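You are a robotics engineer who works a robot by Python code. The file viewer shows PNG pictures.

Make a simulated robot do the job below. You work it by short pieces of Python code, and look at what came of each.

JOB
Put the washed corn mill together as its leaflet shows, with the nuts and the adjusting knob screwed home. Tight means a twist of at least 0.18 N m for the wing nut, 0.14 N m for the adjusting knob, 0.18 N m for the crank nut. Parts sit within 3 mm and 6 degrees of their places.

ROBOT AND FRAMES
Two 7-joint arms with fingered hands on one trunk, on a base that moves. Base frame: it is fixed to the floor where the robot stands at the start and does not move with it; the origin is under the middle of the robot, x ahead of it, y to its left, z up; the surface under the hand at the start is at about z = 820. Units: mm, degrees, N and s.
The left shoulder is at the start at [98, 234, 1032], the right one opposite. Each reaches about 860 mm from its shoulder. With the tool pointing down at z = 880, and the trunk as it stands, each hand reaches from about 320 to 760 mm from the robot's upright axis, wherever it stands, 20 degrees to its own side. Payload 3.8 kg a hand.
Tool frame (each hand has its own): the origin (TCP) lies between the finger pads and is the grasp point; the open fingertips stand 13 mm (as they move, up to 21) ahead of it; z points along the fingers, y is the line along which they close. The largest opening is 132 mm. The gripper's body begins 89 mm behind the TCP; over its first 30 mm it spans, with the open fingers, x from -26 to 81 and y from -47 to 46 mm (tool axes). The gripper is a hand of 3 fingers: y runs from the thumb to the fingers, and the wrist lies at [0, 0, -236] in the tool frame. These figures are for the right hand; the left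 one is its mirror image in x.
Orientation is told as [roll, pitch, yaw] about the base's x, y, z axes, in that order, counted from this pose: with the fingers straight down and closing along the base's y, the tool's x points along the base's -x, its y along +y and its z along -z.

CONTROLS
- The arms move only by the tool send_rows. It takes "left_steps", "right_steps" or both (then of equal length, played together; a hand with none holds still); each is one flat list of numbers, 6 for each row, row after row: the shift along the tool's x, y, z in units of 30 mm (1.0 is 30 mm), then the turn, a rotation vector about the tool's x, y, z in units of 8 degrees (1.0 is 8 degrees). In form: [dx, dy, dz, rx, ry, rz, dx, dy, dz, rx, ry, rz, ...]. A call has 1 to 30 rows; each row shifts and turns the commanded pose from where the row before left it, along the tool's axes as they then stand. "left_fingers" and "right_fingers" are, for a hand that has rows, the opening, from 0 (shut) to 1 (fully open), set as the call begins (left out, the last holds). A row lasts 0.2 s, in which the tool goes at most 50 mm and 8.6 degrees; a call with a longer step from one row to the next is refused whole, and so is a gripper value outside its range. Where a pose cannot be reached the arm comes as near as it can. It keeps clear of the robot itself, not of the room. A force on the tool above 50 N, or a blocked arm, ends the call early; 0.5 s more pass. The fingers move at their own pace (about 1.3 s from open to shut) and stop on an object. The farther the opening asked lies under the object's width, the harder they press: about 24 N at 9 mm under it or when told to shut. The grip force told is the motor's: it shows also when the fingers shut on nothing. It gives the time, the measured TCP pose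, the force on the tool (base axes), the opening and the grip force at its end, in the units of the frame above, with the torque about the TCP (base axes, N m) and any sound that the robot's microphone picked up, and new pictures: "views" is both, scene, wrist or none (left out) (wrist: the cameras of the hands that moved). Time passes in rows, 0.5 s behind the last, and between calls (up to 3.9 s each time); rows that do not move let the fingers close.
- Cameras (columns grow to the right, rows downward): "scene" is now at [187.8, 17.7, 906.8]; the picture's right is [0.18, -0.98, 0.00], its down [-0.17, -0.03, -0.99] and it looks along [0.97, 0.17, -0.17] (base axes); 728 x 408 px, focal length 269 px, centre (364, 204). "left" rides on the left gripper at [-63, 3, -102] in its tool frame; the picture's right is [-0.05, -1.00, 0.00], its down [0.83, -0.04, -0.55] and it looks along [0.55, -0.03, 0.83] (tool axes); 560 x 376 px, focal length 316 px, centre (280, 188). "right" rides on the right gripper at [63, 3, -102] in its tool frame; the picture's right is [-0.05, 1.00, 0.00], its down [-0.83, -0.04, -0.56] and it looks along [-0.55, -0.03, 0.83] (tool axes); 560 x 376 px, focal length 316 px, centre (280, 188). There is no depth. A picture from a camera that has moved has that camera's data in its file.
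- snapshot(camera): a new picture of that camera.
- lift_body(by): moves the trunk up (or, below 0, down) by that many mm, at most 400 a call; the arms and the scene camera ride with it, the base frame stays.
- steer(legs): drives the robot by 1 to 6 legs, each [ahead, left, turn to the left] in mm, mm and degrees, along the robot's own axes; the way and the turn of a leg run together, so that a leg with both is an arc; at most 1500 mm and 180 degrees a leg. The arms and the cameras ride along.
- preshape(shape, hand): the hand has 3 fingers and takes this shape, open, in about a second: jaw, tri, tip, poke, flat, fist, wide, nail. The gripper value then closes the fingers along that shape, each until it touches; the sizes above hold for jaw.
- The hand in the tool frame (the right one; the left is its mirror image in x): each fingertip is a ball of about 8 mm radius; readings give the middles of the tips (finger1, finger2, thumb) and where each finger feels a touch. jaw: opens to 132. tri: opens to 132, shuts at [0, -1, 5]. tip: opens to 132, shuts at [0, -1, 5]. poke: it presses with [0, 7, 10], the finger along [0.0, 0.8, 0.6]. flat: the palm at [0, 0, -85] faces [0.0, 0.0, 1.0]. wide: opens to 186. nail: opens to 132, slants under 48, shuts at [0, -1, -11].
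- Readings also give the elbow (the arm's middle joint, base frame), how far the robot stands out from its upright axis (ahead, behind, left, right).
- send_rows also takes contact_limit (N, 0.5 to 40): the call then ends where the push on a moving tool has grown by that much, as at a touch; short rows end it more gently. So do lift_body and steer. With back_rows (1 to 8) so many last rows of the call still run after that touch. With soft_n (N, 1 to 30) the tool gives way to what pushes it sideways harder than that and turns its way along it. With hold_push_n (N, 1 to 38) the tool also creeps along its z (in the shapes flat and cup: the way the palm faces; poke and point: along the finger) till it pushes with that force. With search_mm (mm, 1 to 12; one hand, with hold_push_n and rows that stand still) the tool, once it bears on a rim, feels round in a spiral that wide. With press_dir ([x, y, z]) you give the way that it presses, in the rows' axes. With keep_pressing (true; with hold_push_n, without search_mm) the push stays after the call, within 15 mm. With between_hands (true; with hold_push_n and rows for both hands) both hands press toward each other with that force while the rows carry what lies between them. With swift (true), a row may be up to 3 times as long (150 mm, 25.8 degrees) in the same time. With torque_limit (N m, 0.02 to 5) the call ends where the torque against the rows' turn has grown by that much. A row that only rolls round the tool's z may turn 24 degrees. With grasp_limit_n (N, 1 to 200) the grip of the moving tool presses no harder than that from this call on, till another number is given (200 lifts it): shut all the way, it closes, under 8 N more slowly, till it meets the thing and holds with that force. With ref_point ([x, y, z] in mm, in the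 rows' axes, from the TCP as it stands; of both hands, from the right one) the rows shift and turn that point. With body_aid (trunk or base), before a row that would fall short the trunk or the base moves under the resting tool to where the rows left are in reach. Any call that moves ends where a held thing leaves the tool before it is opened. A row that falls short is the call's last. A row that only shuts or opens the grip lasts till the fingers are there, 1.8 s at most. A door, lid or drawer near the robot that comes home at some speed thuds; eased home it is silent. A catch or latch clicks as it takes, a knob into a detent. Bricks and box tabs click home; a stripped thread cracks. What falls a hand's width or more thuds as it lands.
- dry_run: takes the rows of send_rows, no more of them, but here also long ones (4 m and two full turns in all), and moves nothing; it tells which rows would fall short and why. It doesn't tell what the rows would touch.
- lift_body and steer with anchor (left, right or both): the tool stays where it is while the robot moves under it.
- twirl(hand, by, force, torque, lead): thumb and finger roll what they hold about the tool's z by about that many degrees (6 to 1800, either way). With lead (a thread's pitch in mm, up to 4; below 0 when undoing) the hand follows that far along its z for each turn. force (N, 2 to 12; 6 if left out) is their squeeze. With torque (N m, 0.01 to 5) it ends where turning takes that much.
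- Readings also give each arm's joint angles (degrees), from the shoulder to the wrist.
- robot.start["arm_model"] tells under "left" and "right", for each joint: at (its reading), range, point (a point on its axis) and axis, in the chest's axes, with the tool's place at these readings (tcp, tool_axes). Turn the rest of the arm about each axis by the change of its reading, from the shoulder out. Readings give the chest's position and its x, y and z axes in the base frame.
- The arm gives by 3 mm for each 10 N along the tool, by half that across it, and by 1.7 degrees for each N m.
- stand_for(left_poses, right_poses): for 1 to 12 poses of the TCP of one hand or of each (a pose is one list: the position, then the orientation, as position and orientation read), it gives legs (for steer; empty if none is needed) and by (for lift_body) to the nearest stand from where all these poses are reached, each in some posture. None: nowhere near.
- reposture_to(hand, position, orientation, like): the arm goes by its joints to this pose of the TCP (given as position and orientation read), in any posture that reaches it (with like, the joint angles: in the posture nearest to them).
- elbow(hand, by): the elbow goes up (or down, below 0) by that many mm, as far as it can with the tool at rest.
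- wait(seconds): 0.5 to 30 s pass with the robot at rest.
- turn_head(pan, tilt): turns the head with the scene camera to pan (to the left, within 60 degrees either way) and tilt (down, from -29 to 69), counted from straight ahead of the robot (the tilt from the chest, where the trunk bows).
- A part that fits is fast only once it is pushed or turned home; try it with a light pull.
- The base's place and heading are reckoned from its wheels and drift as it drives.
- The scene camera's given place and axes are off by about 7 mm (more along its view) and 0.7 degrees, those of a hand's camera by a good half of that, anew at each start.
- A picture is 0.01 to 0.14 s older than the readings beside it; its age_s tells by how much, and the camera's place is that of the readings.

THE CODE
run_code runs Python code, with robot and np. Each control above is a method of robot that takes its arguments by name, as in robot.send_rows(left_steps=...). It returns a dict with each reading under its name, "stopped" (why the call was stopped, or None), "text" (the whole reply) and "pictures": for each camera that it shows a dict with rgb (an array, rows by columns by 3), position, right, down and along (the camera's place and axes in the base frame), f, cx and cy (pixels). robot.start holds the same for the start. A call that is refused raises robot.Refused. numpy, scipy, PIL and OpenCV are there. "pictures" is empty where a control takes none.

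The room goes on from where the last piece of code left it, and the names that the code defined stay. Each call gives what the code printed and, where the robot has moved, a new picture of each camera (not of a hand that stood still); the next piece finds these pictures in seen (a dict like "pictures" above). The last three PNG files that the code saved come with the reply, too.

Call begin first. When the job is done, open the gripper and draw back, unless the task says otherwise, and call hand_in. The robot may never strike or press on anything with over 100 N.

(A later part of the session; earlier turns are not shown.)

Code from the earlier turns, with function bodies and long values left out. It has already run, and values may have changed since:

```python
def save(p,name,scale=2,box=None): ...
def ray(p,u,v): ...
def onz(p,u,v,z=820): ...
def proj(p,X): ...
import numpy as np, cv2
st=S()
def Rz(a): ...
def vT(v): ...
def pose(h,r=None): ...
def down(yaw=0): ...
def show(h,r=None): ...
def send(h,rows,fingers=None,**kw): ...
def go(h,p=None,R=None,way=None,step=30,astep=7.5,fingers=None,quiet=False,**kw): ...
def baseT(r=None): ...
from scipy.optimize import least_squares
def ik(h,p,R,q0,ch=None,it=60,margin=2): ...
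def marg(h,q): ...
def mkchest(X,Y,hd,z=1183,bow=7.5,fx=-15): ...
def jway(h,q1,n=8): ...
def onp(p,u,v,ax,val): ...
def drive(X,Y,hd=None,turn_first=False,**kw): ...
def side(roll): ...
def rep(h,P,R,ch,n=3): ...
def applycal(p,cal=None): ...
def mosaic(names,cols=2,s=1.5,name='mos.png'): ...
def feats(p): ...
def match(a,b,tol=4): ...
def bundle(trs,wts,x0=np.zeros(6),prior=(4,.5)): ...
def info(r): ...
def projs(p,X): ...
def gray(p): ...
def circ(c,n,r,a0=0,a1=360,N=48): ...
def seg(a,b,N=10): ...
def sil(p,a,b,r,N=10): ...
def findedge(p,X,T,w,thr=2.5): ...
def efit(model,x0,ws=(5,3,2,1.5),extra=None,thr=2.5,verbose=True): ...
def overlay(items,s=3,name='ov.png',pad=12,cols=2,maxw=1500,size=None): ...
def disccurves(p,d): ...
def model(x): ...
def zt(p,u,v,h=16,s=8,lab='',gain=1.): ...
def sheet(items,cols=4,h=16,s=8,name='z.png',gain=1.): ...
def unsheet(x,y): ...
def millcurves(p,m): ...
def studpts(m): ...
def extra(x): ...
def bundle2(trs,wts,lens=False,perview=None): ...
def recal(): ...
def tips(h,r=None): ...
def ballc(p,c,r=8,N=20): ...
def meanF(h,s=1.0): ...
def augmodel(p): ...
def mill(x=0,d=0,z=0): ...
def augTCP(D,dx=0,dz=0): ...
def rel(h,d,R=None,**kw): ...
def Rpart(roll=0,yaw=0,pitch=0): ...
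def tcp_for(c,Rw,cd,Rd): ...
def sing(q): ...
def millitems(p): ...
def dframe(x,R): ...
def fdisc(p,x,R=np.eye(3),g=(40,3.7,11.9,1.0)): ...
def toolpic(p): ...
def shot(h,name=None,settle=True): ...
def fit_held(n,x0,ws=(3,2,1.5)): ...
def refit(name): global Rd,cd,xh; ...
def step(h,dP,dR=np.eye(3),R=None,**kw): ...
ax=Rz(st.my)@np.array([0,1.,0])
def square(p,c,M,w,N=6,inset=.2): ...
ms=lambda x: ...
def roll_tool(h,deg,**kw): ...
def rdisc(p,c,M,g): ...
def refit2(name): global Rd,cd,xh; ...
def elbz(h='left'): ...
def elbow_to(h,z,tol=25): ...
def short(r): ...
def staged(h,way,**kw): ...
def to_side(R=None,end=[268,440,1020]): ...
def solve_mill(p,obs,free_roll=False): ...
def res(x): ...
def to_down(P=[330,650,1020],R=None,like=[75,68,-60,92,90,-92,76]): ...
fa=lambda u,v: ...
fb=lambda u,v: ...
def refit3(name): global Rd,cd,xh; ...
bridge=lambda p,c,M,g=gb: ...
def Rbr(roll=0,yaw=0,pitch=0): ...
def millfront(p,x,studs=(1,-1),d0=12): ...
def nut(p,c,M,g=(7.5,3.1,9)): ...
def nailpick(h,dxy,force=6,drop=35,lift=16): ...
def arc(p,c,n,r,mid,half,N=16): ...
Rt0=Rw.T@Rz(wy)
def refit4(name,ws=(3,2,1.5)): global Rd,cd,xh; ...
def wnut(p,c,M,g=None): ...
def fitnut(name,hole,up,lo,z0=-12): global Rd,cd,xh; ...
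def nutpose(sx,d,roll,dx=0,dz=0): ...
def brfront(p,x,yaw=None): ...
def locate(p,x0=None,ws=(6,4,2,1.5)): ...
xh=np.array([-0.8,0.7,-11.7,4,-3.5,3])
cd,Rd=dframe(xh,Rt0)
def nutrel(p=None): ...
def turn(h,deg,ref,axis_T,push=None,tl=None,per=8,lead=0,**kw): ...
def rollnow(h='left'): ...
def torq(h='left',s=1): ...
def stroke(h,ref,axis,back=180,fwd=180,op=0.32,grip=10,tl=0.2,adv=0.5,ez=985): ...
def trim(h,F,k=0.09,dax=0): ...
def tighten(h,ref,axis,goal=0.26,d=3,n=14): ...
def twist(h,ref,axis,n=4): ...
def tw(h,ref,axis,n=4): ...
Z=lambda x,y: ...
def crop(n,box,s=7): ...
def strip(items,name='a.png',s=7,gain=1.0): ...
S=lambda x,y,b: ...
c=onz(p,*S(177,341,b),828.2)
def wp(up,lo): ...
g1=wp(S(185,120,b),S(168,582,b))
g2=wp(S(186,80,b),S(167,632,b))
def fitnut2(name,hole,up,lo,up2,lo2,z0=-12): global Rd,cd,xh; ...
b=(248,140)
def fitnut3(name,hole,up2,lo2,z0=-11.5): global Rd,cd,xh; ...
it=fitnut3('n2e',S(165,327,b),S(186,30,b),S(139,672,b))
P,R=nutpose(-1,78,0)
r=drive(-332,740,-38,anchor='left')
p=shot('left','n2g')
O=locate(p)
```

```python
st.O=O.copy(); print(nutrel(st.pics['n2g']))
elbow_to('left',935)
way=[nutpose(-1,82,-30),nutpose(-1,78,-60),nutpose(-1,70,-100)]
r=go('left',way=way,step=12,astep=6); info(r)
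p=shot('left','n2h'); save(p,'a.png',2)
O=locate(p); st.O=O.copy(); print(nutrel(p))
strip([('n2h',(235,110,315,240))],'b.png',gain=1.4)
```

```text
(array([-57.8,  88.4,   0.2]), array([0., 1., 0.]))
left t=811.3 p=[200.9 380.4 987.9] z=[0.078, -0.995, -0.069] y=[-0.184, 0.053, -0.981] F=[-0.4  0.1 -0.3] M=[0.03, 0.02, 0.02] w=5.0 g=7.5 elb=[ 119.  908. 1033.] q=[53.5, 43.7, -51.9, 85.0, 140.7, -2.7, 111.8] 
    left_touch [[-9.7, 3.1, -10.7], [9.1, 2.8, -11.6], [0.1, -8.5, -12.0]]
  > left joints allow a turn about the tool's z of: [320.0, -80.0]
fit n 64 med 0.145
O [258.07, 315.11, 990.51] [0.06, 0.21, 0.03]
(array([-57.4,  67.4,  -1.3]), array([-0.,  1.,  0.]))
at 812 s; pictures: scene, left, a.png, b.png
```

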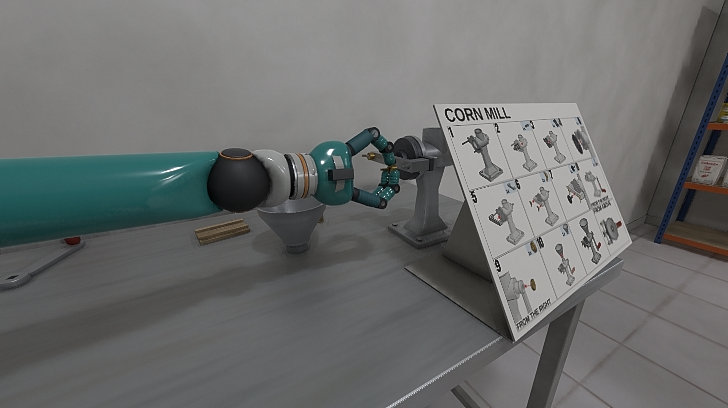

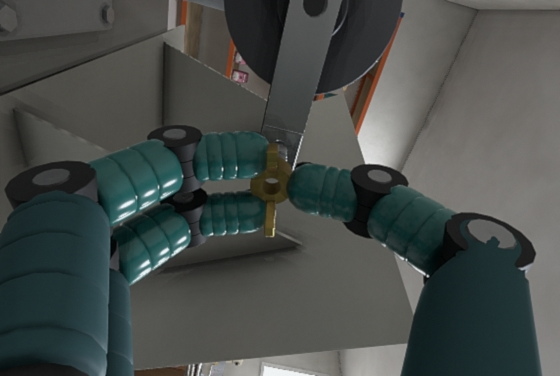

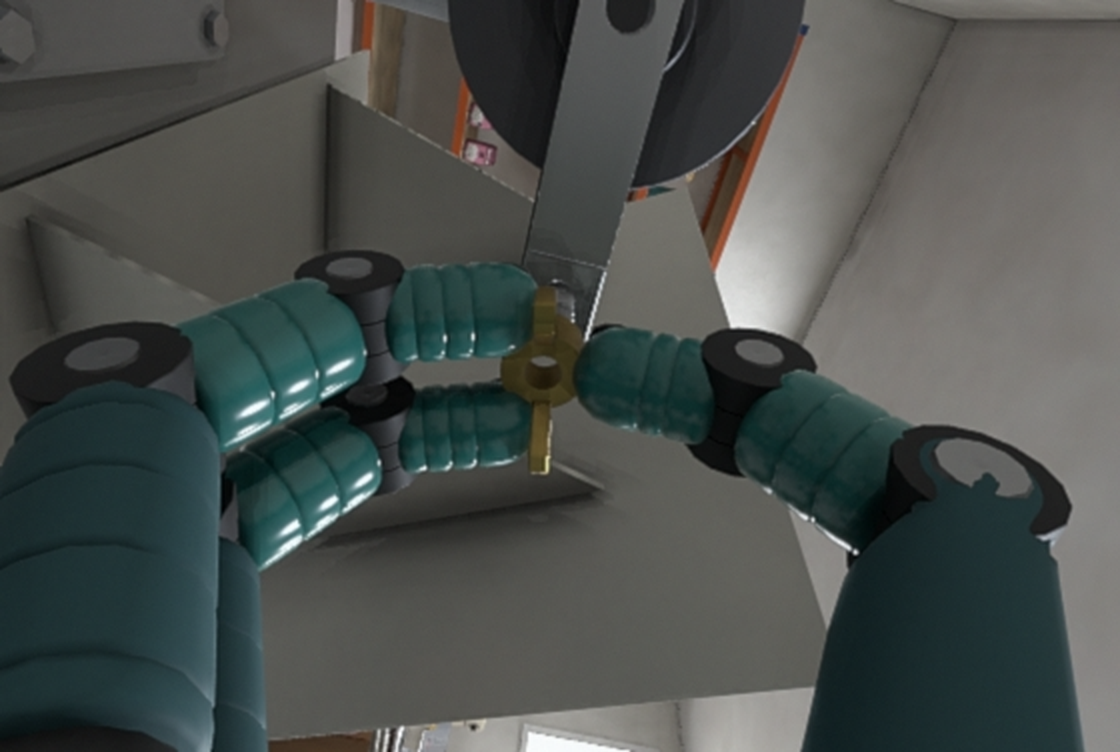

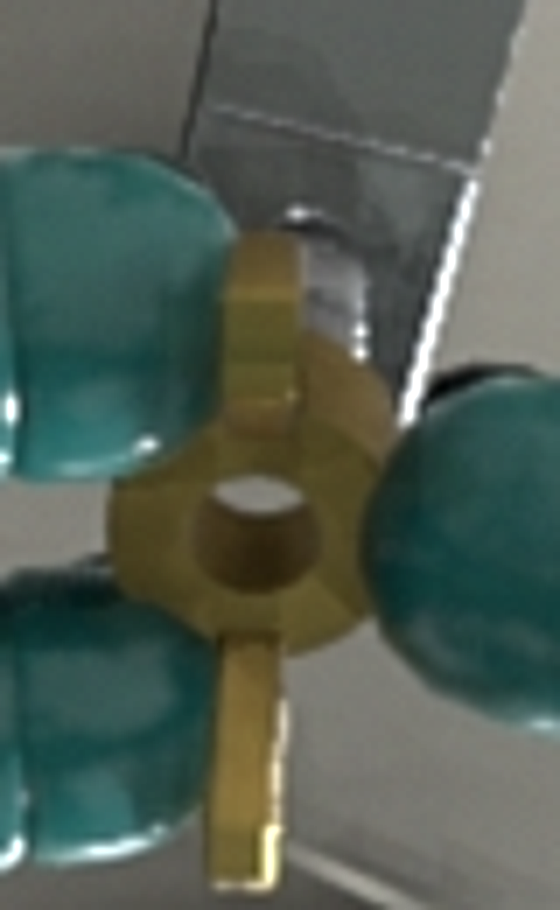

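```python
p=st.pics['n2h'];b=(235,110)
it=fitnut3('n2h',S(256,535,b),S(268,232,b),S(242,890,b))
x=efit(lambda x:brfront(p,x),[258,310.2,990.3],ws=(4,2,1.5),extra=lambda x:np.r_[(x[1]-310.2)*10]);print(x,efit.sd)
st.O=x.copy(); print(nutrel(p)[0],nutrel(p)[1].round(3).tolist())
q=toolpic(p)
overlay(brfront(p,x),s=4,name='a.png'); overlay(it,s=8,name='b.png')
```

```text
fit n 80 med 0.271
n2h [  0.    0.1 -11.8  -0.2  -4.5  -0. ] [0.15, -0.07, -11.68, 2.19, -5.41, 0.06] [0.21, 0.03, 0.31, 0.55, 0.43, 0.25] [-0.1 -0.6 -0.1 -0.   0.5  0.6 -0.1]
fit n 48 med 0.244
[258.1 310.2 990.4] [0.1 0.  0. ]
[-56.9  73.5  -1.4] [0.025, 1.0, 0.014]
at 812 s; pictures: a.png, b.png
```

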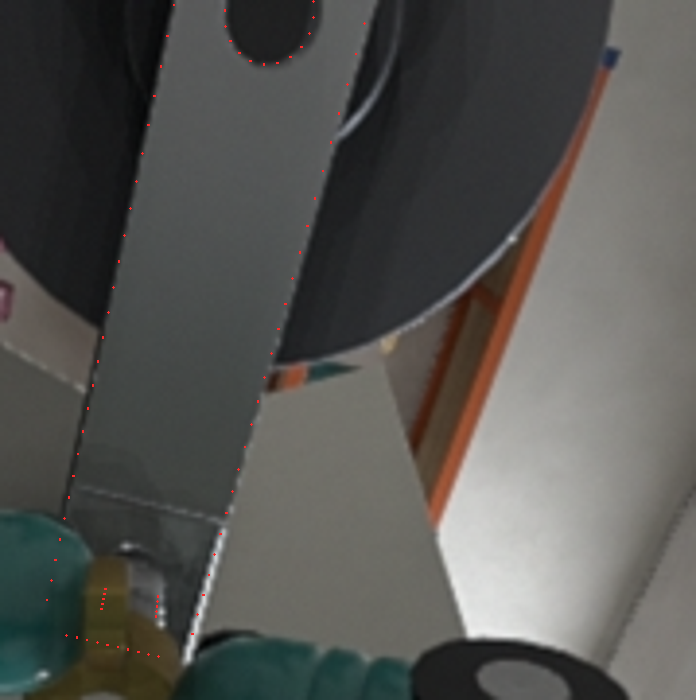

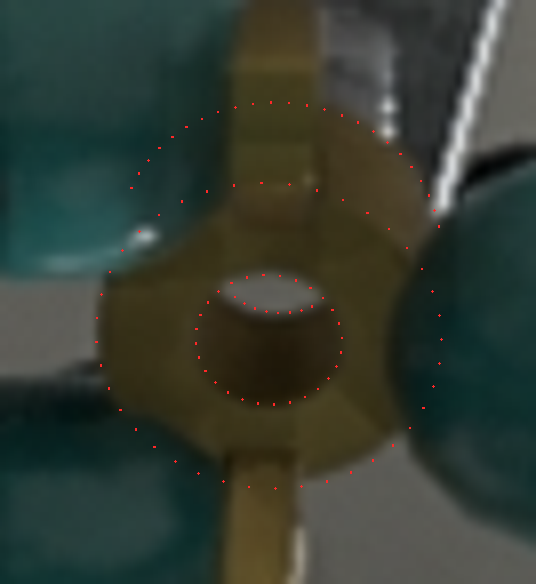

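```python
p=st.pics['n2h']
c,n=nutrel(p)
r=step('left',Rz(st.my)@(np.array([-58,66,0])-c),step=5,quiet=True)
print(nutrel()[0])
r=step('left',-18*ax,step=1.5,contact_limit=2,quiet=True); print(r['stopped'],nutrel()[0]); show('left')
p=shot('left','n2i'); strip([('n2i',(235,110,315,240))],'b.png',gain=1.4)
```

```text
[-59.8  65.6   0.2]
stopped in row 13 (left hand): the force on the tool changed by as much as was asked; the commanded pose now lies on the row's line, as far along as the tool got [-59.7  49.8   0.1]
left t=815.6 p=[198.7 356.  989.8] z=[0.076, -0.995, -0.069] y=[-0.182, 0.054, -0.982] F=[ 0.4  0.3 -0.4] M=[-0.01, -0.03, -0.02] w=4.8 g=7.1 elb=[ 120.  880. 1033.] q=[56.2, 40.5, -52.9, 80.8, 140.4, -2.9, 111.9] STOP stopped in row 13 (left hand): the force on the tool changed by as much as was asked; the commanded pose now lies on the row's line, as far along as the tool got
    left_touch [[-8.4, 3.2, -11.1], [8.8, 3.3, -10.5], [0.6, -7.1, -11.8]]
at 816 s; pictures: scene, left, b.png
```

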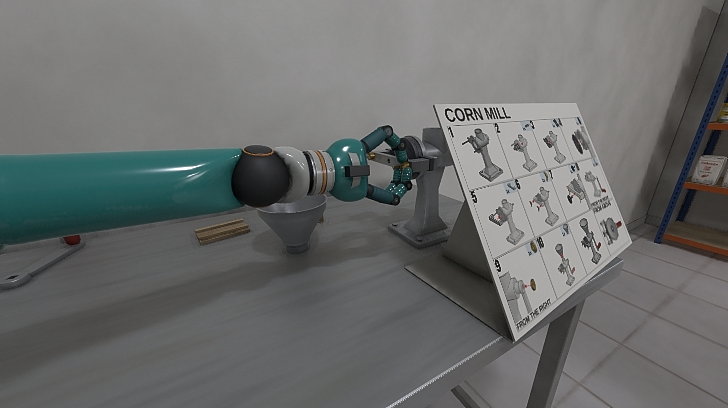

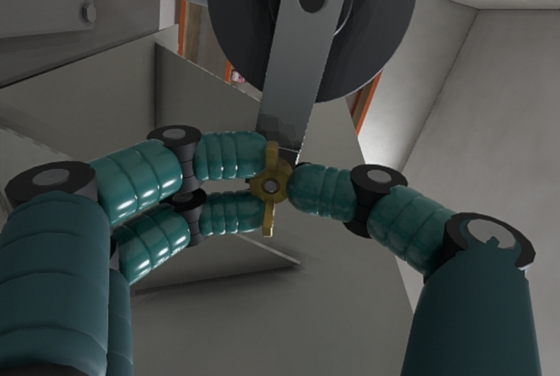

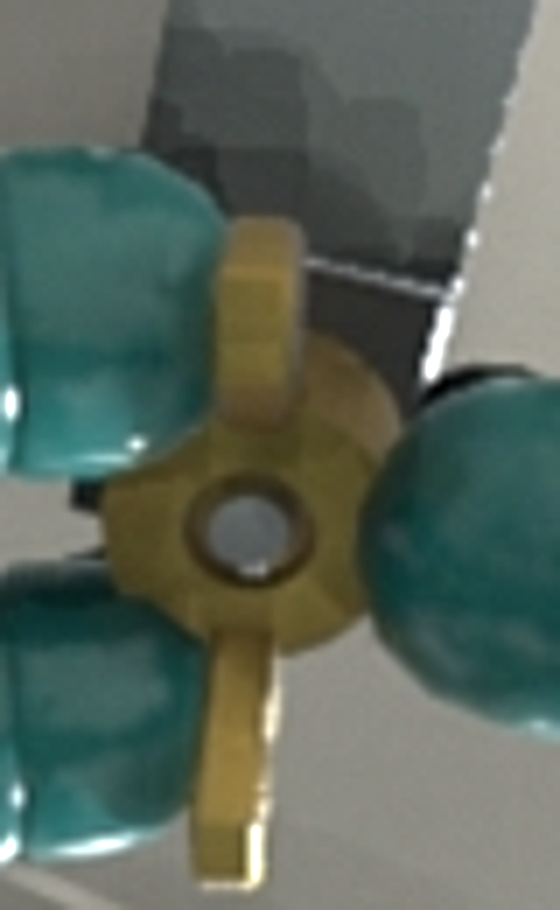

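```python
ref=cd.copy()
r=send('left',[[0]*6]*3,hold_push_n=3,press_dir=[float(v) for v in pose('left')[1].T@-ax]); print(nutrel()[0]); 
r=turn('left',100,ref,-ax,push=3,tl=0.15); show('left'); print(nutrel()[0],rollnow(),short(r))
if not r['stopped']:
    r=turn('left',95,ref,-ax,push=3,tl=0.15); show('left'); print(nutrel()[0],rollnow(),short(r))
print(tw('left',ref,-ax,2))
p=shot('left','n2j'); strip([('n2j',(235,110,315,240))],'b.png',gain=1.4)
```

```text
[-59.7  49.3   0. ]
left t=820.0 p=[199.6 354.4 990.9] z=[0.077, -0.995, 0.07] y=[0.997, 0.077, -0.006] F=[-1.2  2.9 -3.3] M=[0.03, 0.05, 0.01] w=5.6 g=7.2 elb=[ 38. 847. 943.] q=[41.7, 19.6, -19.5, 75.7, 104.0, -23.0, 19.0] 
    left_touch [[-11.4, 2.9, -12.4], [7.5, 3.0, -8.6], [-0.4, -7.2, -12.0]]
[-58.3  48.1  -0.7] -0.32806321492595963 None
left t=822.8 p=[199.  353.2 990.8] z=[-0.057, -0.997, 0.057] y=[-0.086, 0.062, 0.994] F=[ 1.   3.7 -1.1] M=[0.04, 0.02, 0.0] w=5.8 g=7.1 elb=[ 21. 818. 942.] q=[43.7, 13.1, -6.6, 68.8, 99.2, -41.5, -80.6] 
    left_touch [[-10.4, 2.8, -11.4], [8.1, 2.5, -10.5], [-0.3, -7.7, -11.3]]
[-57.1  47.   -0.1] 94.85801353019217 None
(0.045789166768242615, '0.059 0.033', array([ 0.5,  2.5, -1.5]))
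at 824 s; pictures: scene, left, b.png
```

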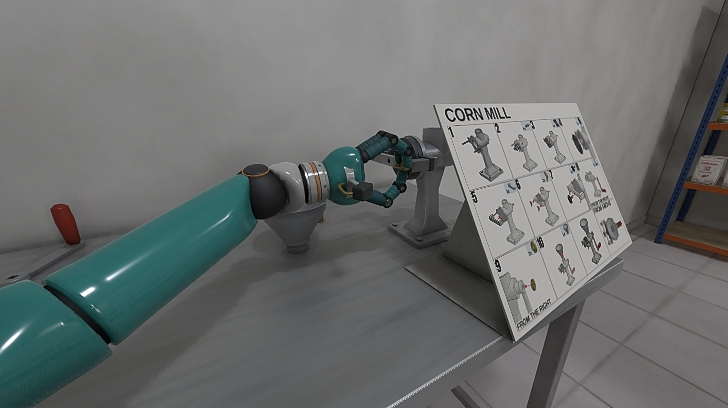

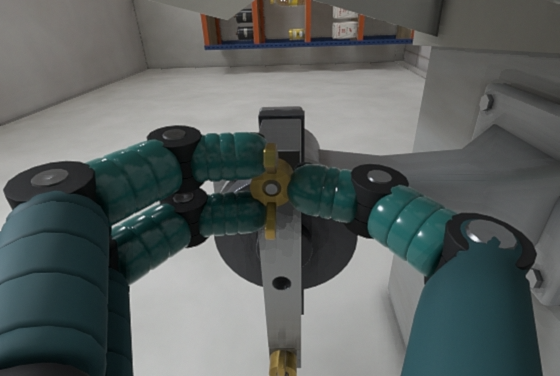

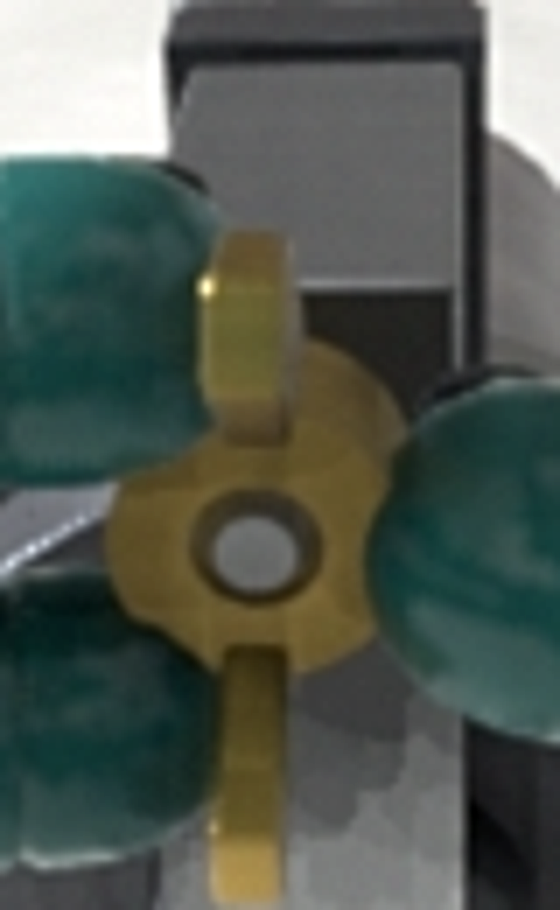

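```python
for d in (1.5,1.0):
    r=step('left',d*ax,step=1,quiet=True); print(tw('left',ref,-ax,1),nutrel()[0])
r=step('left',-1.2*ax,step=1,quiet=True); print(tw('left',ref,-ax,1),nutrel()[0])
p=shot('left','n2k'); strip([('n2j',(235,110,315,240)),('n2k',(235,110,315,240))],'b.png',gain=1.4)
```

```text
(0.03361548821081589, '0.034', array([ 0.1,  1.5, -1.6])) [-57.1  47.3  -0.2]
(0.015524630417727303, '0.016', array([ 1. ,  0.1, -0.7])) [-56.7  48.9  -1.8]
(-0.03708170472886041, '-0.037', array([ 1.9,  1.2, -0.8])) [-57.6  47.4  -0.7]
at 828 s; pictures: scene, b.png
```

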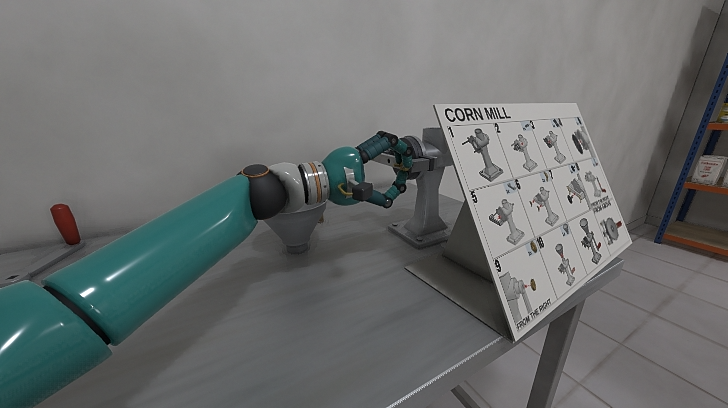

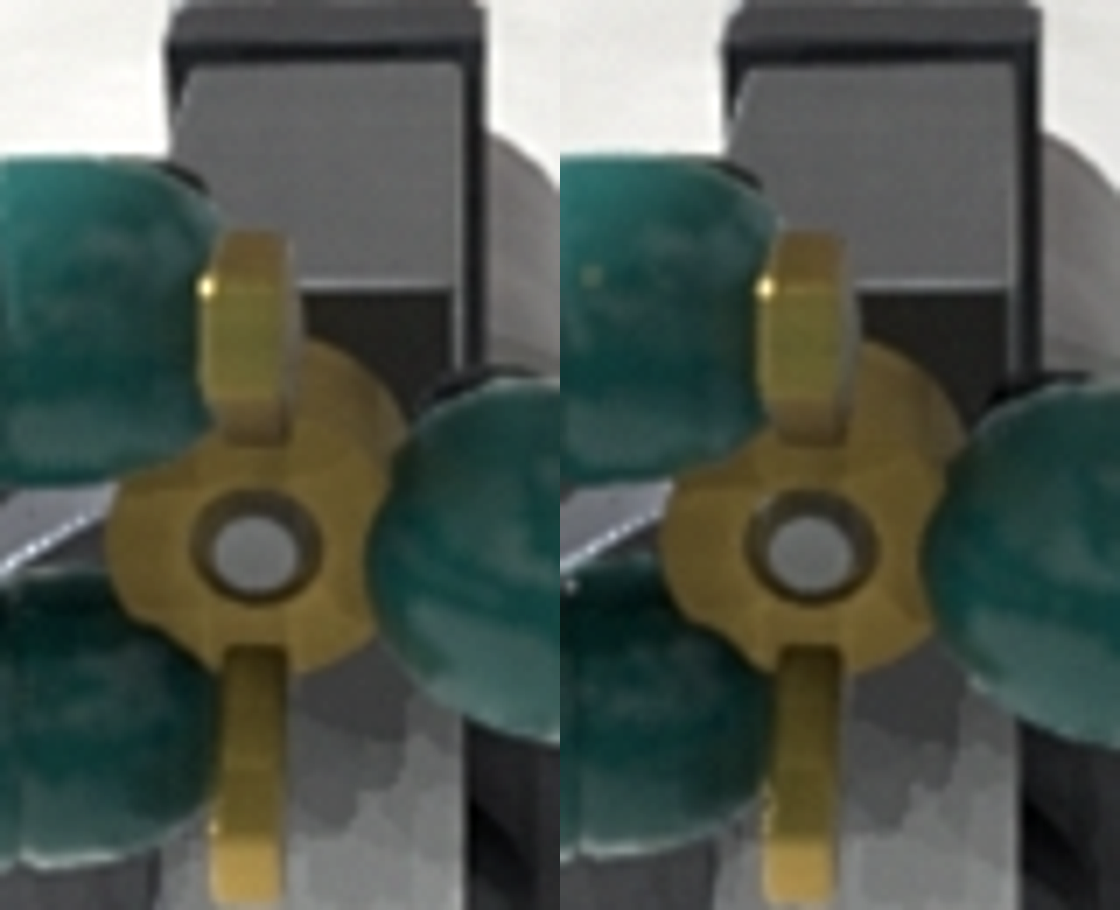

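```python
for d in (2.0,1.2):
    r=step('left',d*ax,step=1,quiet=True); print(tw('left',ref,-ax,1),nutrel()[0])
p=shot('left','n2l'); strip([('n2j',(235,110,315,240)),('n2l',(235,110,315,240))],'b.png',gain=1.4)
```

```text
(0.027077907684632228, '0.027', array([ 2.2, -2.6, -2.5])) [-57.8  48.1   0.6]
(0.03524465169699727, '0.035', array([ 1.9, -4.4, -0.7])) [-56.7  49.1  -0. ]
at 831 s; pictures: scene, b.png
```

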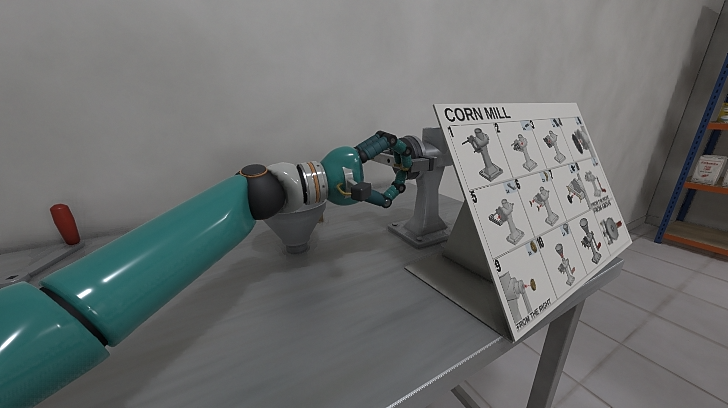

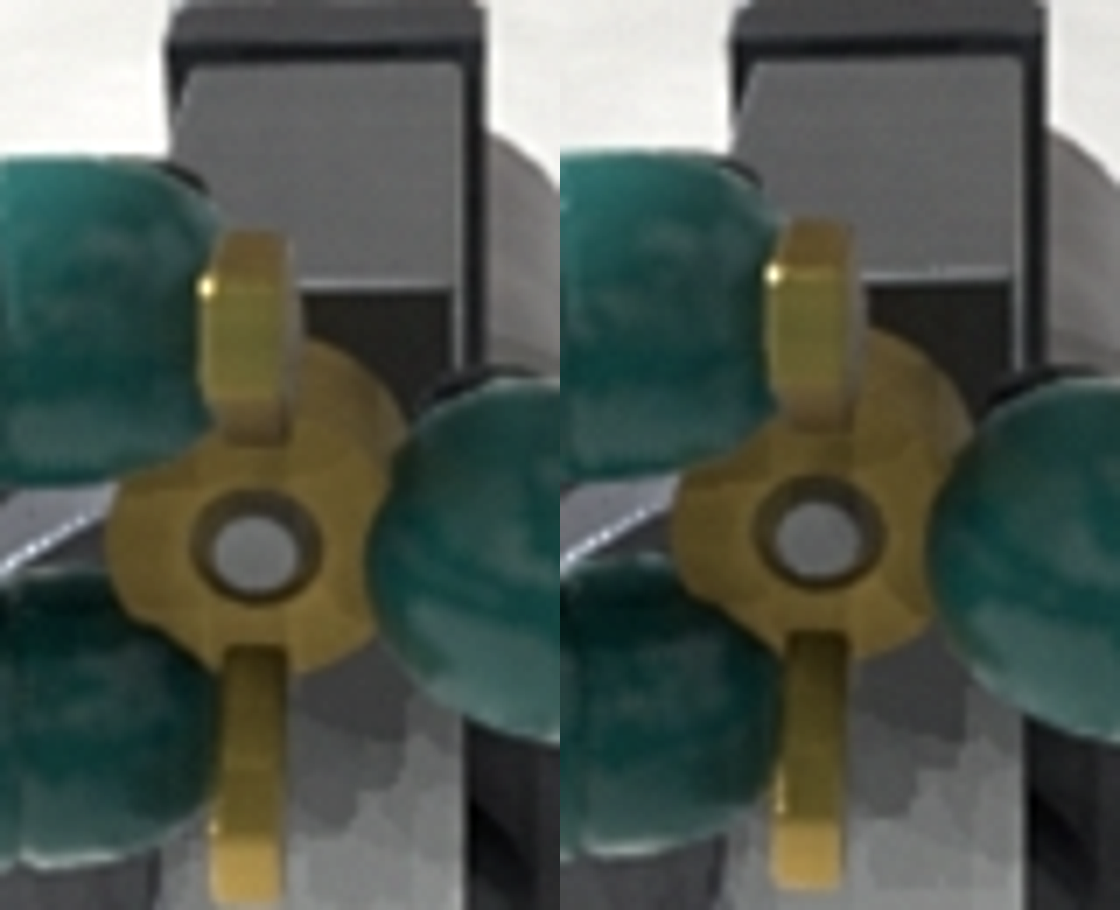

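```python
r=step('left',-1.5*ax+[0.2,0,-0.1],step=1,quiet=True)
r=send('left',[[0]*6],fingers=0.32)
P,R=pose('left');c=P+R@cd;ro=rollnow()
ref=np.array([0,1.2,-12]);Rn=Rz(st.my)@side(90)
r=go('left',c-Rn@ref+0.8*ax,Rn,step=2,astep=2);print(ro)
p=shot('left','n2m'); save(p,'a.png',2)
```

```text
left t=834.4 p=[200.  354.8 989.3] z=[0.017, -1.0, 0.003] y=[-0.0, 0.003, 1.0] F=[-0.5  0.9  0.3] M=[-0.01, 0.01, 0.0] w=41.4 g=0.0 elb=[ 25. 831. 942.] q=[41.9, 15.4, -10.9, 75.1, 90.4, -34.9, -63.9] 
94.86498902586737
at 835 s; pictures: scene, left, a.png
```

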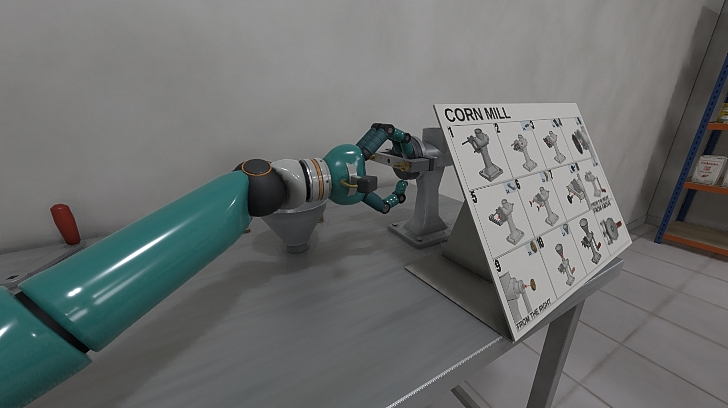

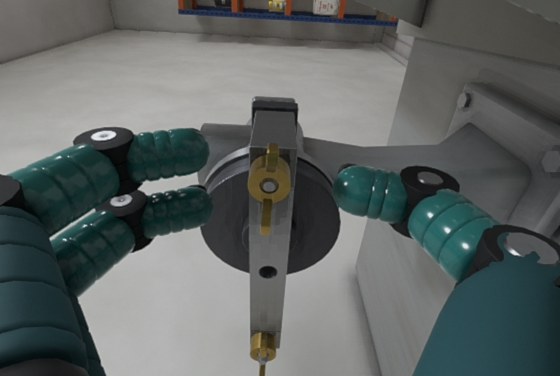

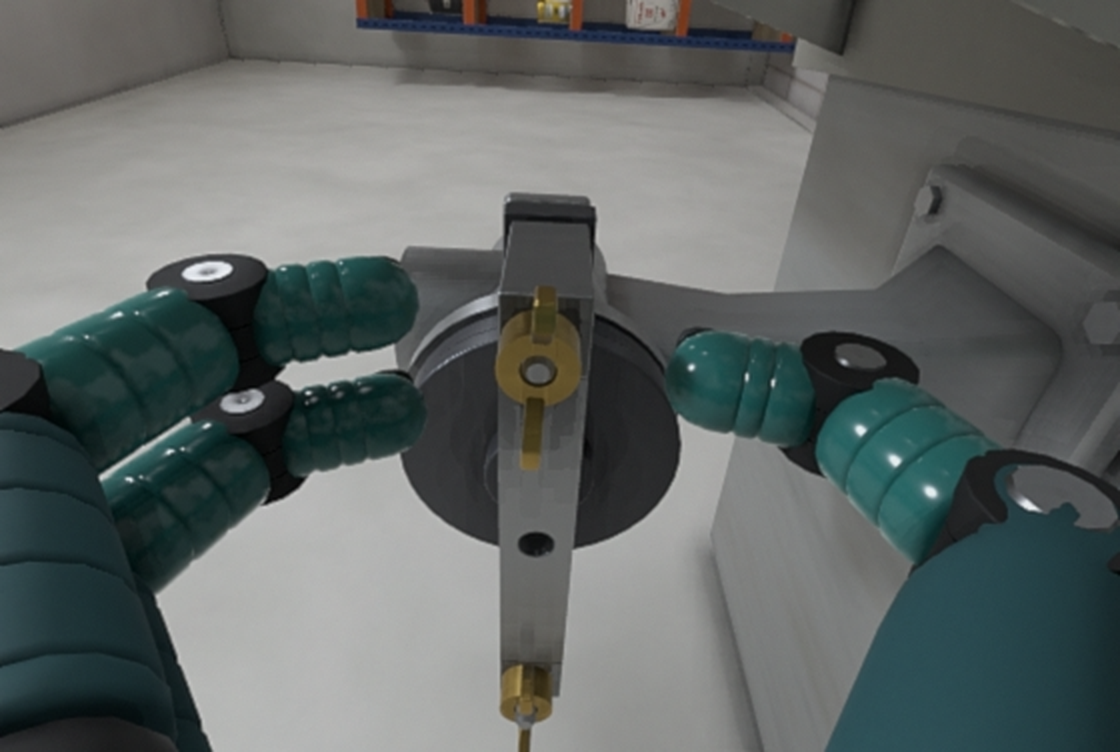

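```python
for i in range(3):
    r=stroke('left',ref,-ax,adv=0.25,tl=0.17,ez=None)
    if r['stopped'] or short(r): break
    F=vT(st.last['left_force']); trim('left',F)
p=shot('left','n2n'); save(p,'a.png',2)
```

```text
w=5.4 roll=90 P=[199.5 354.5 989.9] F0=[ 0.7 -0.2  0.3] F=[1.2 0.6 2.3] M=-0.007 elb=936 stop=None
w=5.3 roll=90 P=[199.5 354.4 990.2] F0=[-0.9 -1.4  0.3] F=[ 1.9 -0.8  0.6] M=-0.001 elb=937 stop=None
w=5.3 roll=90 P=[200.4 355.1 989. ] F0=[-1.9  0.3 -0.1] F=[0.9 0.  1.1] M=-0.045 elb=938 stop=None
at 879 s; pictures: scene, left, a.png
```

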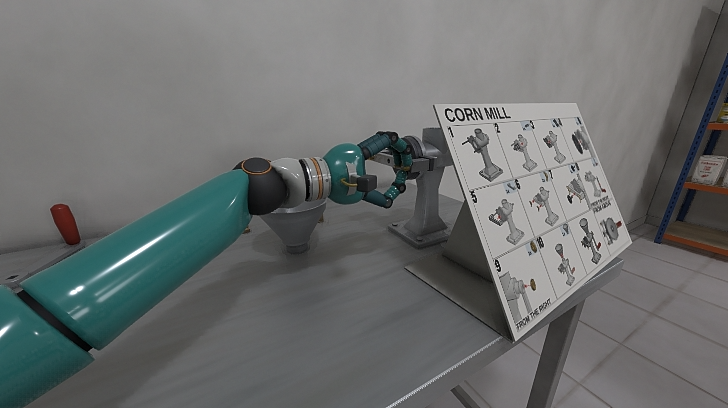

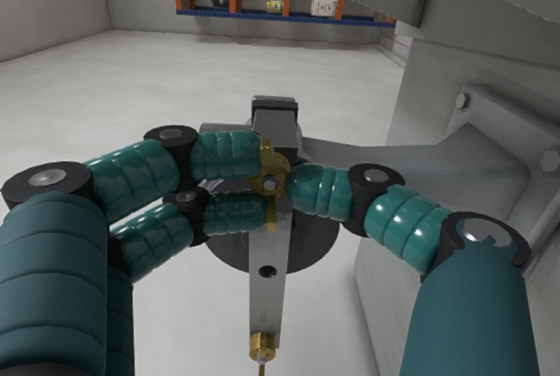

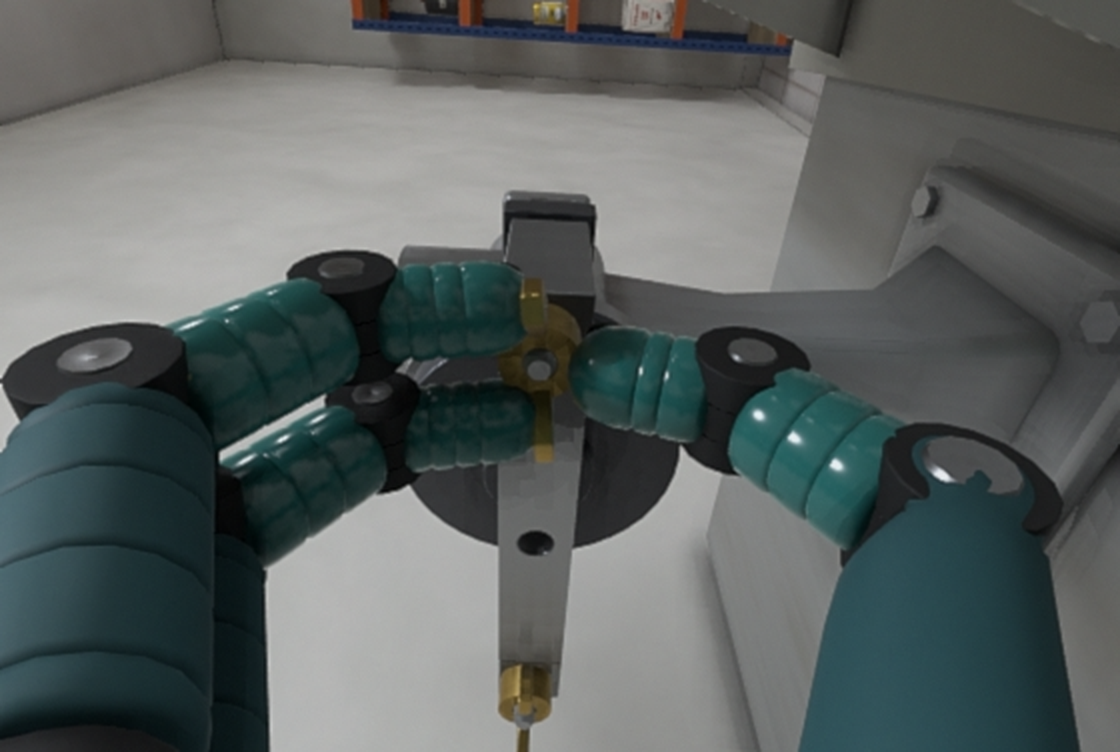

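```python
for i in range(6):
    r=stroke('left',ref,-ax,adv=0.3,tl=0.15,ez=None,grip=14)
    if r['stopped'] or short(r): break
    F=vT(st.last['left_force']); trim('left',F)
p=shot('left','n2o'); save(p,'a.png',2)
```

```text
w=4.1 roll=90 P=[199.9 355.1 989.2] F0=[-2.2  0.1 -0.2] F=[ 0.2 -0.6  0.9] M=-0.020 elb=939 stop=None
w=4.2 roll=90 P=[199.1 356.8 989.2] F0=[-0.1  0.7 -0.2] F=[ 0.6 -1.1  2. ] M=-0.008 elb=940 stop=None
w=4.9 roll=90 P=[200.2 355.1 989.4] F0=[-2.3 -0.3  0.6] F=[ 0.1 -0.4  1.9] M=-0.017 elb=940 stop=None
w=5.0 roll=90 P=[199.9 354.6 989.8] F0=[-1.8  0.9  0.9] F=[-3.1  5.1 -0.5] M=-0.068 elb=939 stop=None
w=4.1 roll=-4 P=[198.7 356.6 988.9] F0=[-0.2  0.9 -0.2] F=[-0.5 -0.2  0.5] M=-0.110 elb=938 stop=stopped in row 12 (left hand): the torque grew by the amount asked; the commanded pose is now the measured one
  > left joints allow a turn about the tool's z of: [200.0, -140.0]
  > stopped in row 12 (left hand): the torque grew by the amount asked; the commanded pose is now the measured one
at 953 s; pictures: scene, left, a.png
```

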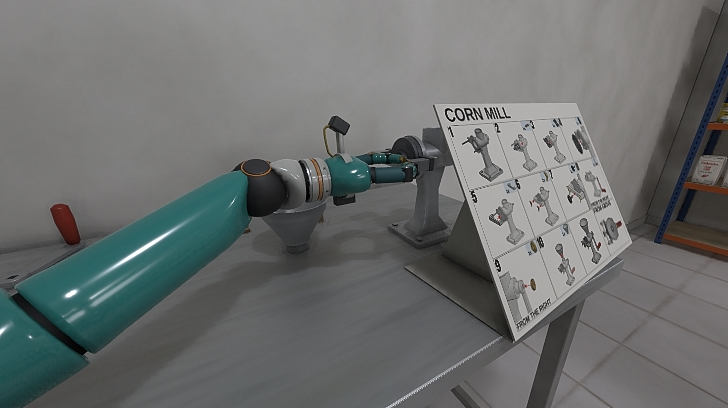

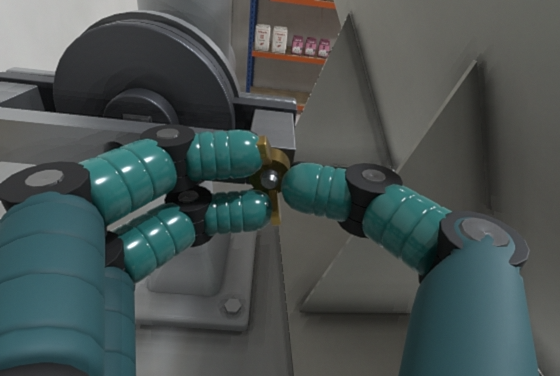

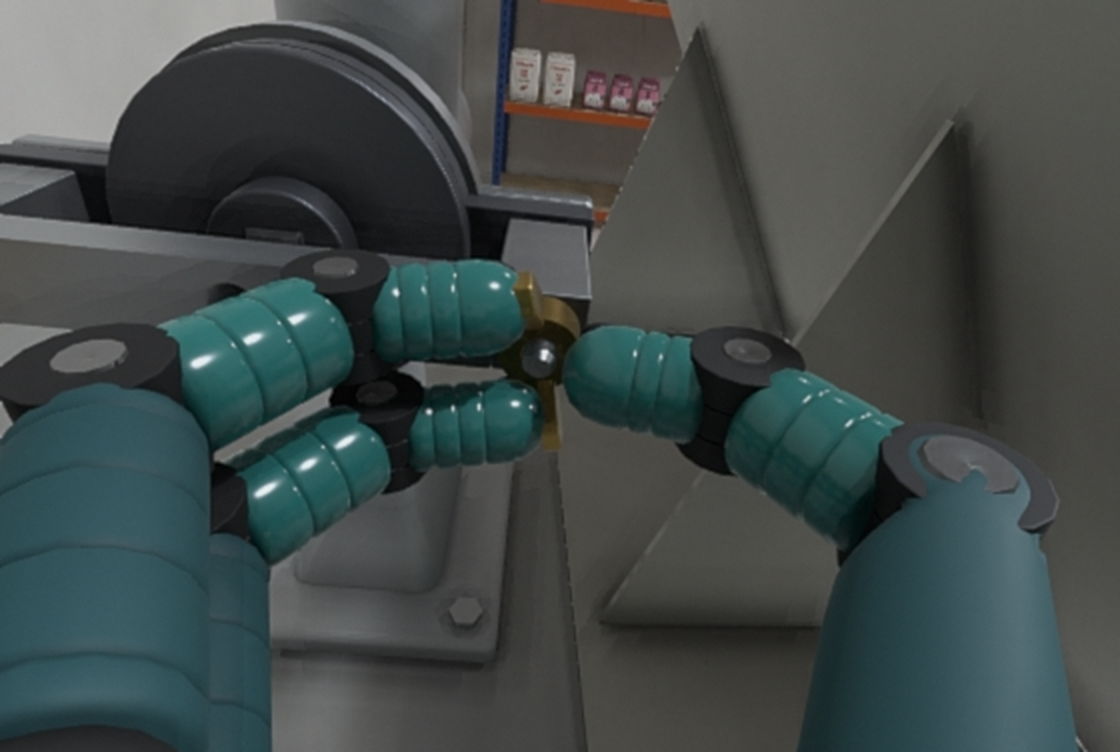

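```python
r=send('left',[[0]*6]*3,fingers=0,grasp_limit_n=24); print(r['left_fingertips'], r.get('left_touch'))
for i in range(11):
    r=turn('left',8,ref,-ax); M=vT(r['left_ft_torque']); t=tw('left',ref,-ax,2); print(round(rollnow(),1),f'{M@ax:.3f}',t,st.last['left_fingertips'],[l for l in r['text'].split('\n') if 'ound' in l])
    if t[0]>0.29: break
p=shot('left','n2p'); save(p,'a.png',2)
```

```text
[[-12.0, 9.6, -9.3], [12.1, 7.1, -10.4], [0.1, -11.9, -12.0]] [[-13.1, 4.7, -7.3], [8.1, 2.0, -4.9], [-1.6, -7.0, -4.1]]
4.2 0.190 (0.1727211629583755, '0.178 0.167', array([1.2, 0.4, 0.2])) [[-12.8, 10.7, -10.4], [12.1, 7.1, -10.4], [0.1, -11.9, -12.0]] []
12.2 0.199 (0.181879863277618, '0.161 0.203', array([ 1.1, -0.6,  0.1])) [[-12.8, 10.7, -10.4], [12.1, 7.1, -10.4], [0.1, -11.9, -12.0]] []
20.1 0.225 (0.20852404307118516, '0.199 0.218', array([1.8, 2.2, 0.2])) [[-12.8, 10.7, -10.4], [12.1, 7.1, -10.4], [0.1, -11.9, -12.0]] []
28.2 0.212 (0.22136125467407278, '0.228 0.215', array([1. , 2.3, 0. ])) [[-12.8, 10.7, -10.4], [11.9, 5.2, -11.4], [0.1, -11.9, -12.0]] []
35.9 0.253 (0.27294694108755047, '0.251 0.295', array([1. , 1.2, 0.5])) [[-12.8, 10.7, -10.4], [11.8, 5.8, -9.6], [0.0, -12.1, -11.2]] []
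44.1 0.283 (0.2574588260910302, '0.245 0.270', array([1.1, 1.7, 0.9])) [[-12.8, 10.7, -10.4], [11.8, 5.8, -9.6], [0.0, -12.1, -11.2]] []
52.0 0.301 (0.3183599434649035, '0.305 0.332', array([1. , 1.8, 0.1])) [[-12.8, 10.7, -10.4], [11.8, 5.8, -9.6], [0.0, -12.1, -11.2]] []
at 965 s; pictures: scene, left, a.png
```

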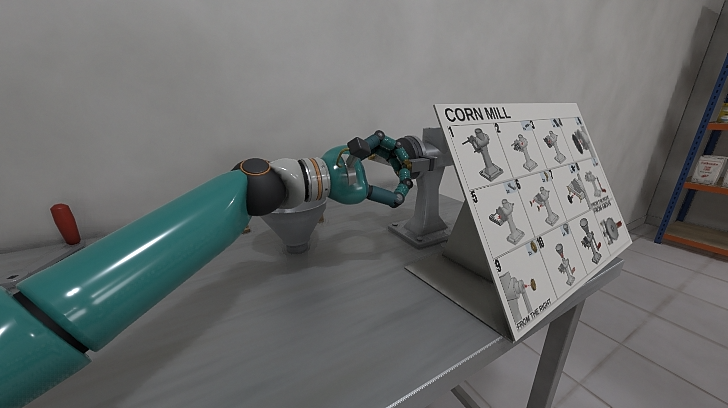

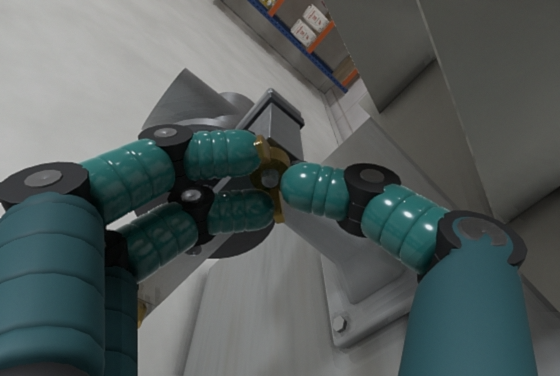

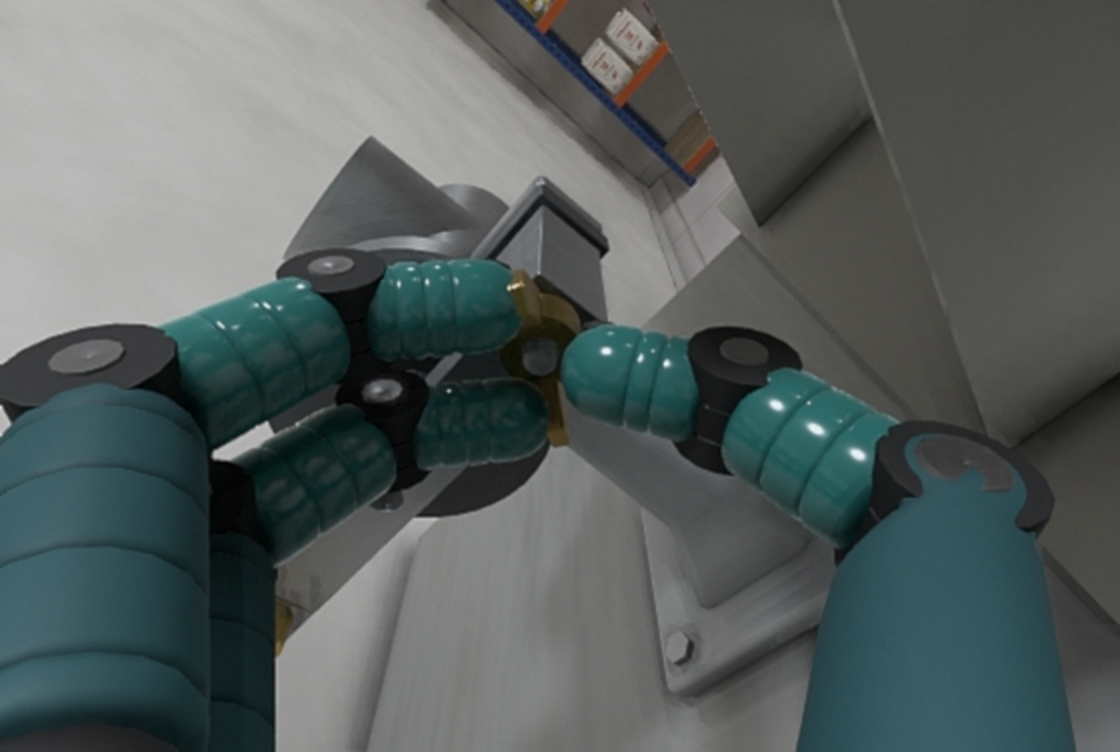

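```python
r=turn('left',-12,ref,-ax)
r=send('left',[[0]*6],fingers=0.32)
r=step('left',45*ax,step=12,quiet=True)
r=go('left',mill(0,115,15),Rz(st.my)@side(0),step=15)
p=shot('left','n2q'); save(p,'a.png',2); O=locate(p)
for S_ in [(-235,645,-44),(-235,560,-40),(-235,500,-35),(-240,500,-25),(-250,450,-15)]:
    ch=mkchest(*S_)
    for yaw in (-180,-90):
      for z in (850,1000):
        q,e=ik('left',[445,445,z],down(yaw),[75,68,-60,92,90,-92,76+90+yaw],ch); print(S_,yaw,z,np.round(q),round(e,1),round(min(marg('left',q))))
```

```text
left t=970.3 p=[ 256.4  425.5 1004.3] z=[0.014, -1.0, -0.002] y=[1.0, 0.014, -0.007] F=[-0.5 -0.7 -0.1] M=[0.02, 0.0, 0.02] w=42.0 g=0.0 elb=[ 51. 875. 950.] q=[40.5, 23.5, -4.7, 75.3, 98.2, -43.4, 24.0] 
fit n 129 med 0.17
O [258.9, 310.26, 989.75] [0.07, 0.28, 0.12]
(-235, 645, -44) -180 850 [ 80.  36. -65.  26.  83. -81. -41.] 0.1 24
(-235, 645, -44) -180 1000 [ 91.  44. -64.  36.  85. -96. -36.] 0.1 19
(-235, 645, -44) -90 850 [ 80.  36. -65.  26.  83. -81.  49.] 0.1 24
(-235, 645, -44) -90 1000 [ 91.  44. -64.  36.  85. -96.  54.] 0.1 19
(-235, 560, -40) -180 850 [ 74.  48. -64.  49.  83. -82. -35.] 0.3 33
(-235, 560, -40) -180 1000 [ 86.  55. -62.  54.  87. -96. -33.] 0.1 19
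(-235, 560, -40) -90 850 [ 74.  48. -64.  49.  83. -82.  55.] 0.3 33
(-235, 560, -40) -90 1000 [ 86.  55. -62.  54.  87. -96.  57.] 0.1 19
(-235, 500, -35) -180 850 [ 73.  50. -64.  53.  83. -82. -38.] 0.1 33
(-235, 500, -35) -180 1000 [ 85.  56. -62.  57.  87. -96. -36.] 0.0 19
(-235, 500, -35) -90 850 [ 73.  50. -64.  53.  83. -82.  52.] 0.1 33
(-235, 500, -35) -90 1000 [ 85.  56. -62.  57.  87. -96.  54.] 0.0 19
(-240, 500, -25) -180 850 [ 85.  21. -67.  11.  83. -80. -60.] 2.2 9
(-240, 500, -25) -180 1000 [ 95.  32. -65.  26.  84. -95. -52.] 0.1 20
(-240, 500, -25) -90 850 [ 85.  21. -67.  11.  83. -80.  31.] 2.2 9
(-240, 500, -25) -90 1000 [ 95.  32. -65.  26.  84. -95.  38.] 0.1 20
(-250, 450, -15) -180 850 [ 88.  13. -74.   4.  90. -79. -67.] 38.0 2
(-250, 450, -15) -180 1000 [101.  17. -72.   4.  89. -92. -68.] 27.9 2
(-250, 450, -15) -90 850 [ 88.  13. -74.   4.  90. -79.  23.] 37.9 2
(-250, 450, -15) -90 1000 [101.  17. -72.   4.  89. -92.  22.] 27.8 2
at 971 s; pictures: scene, left, a.png
```

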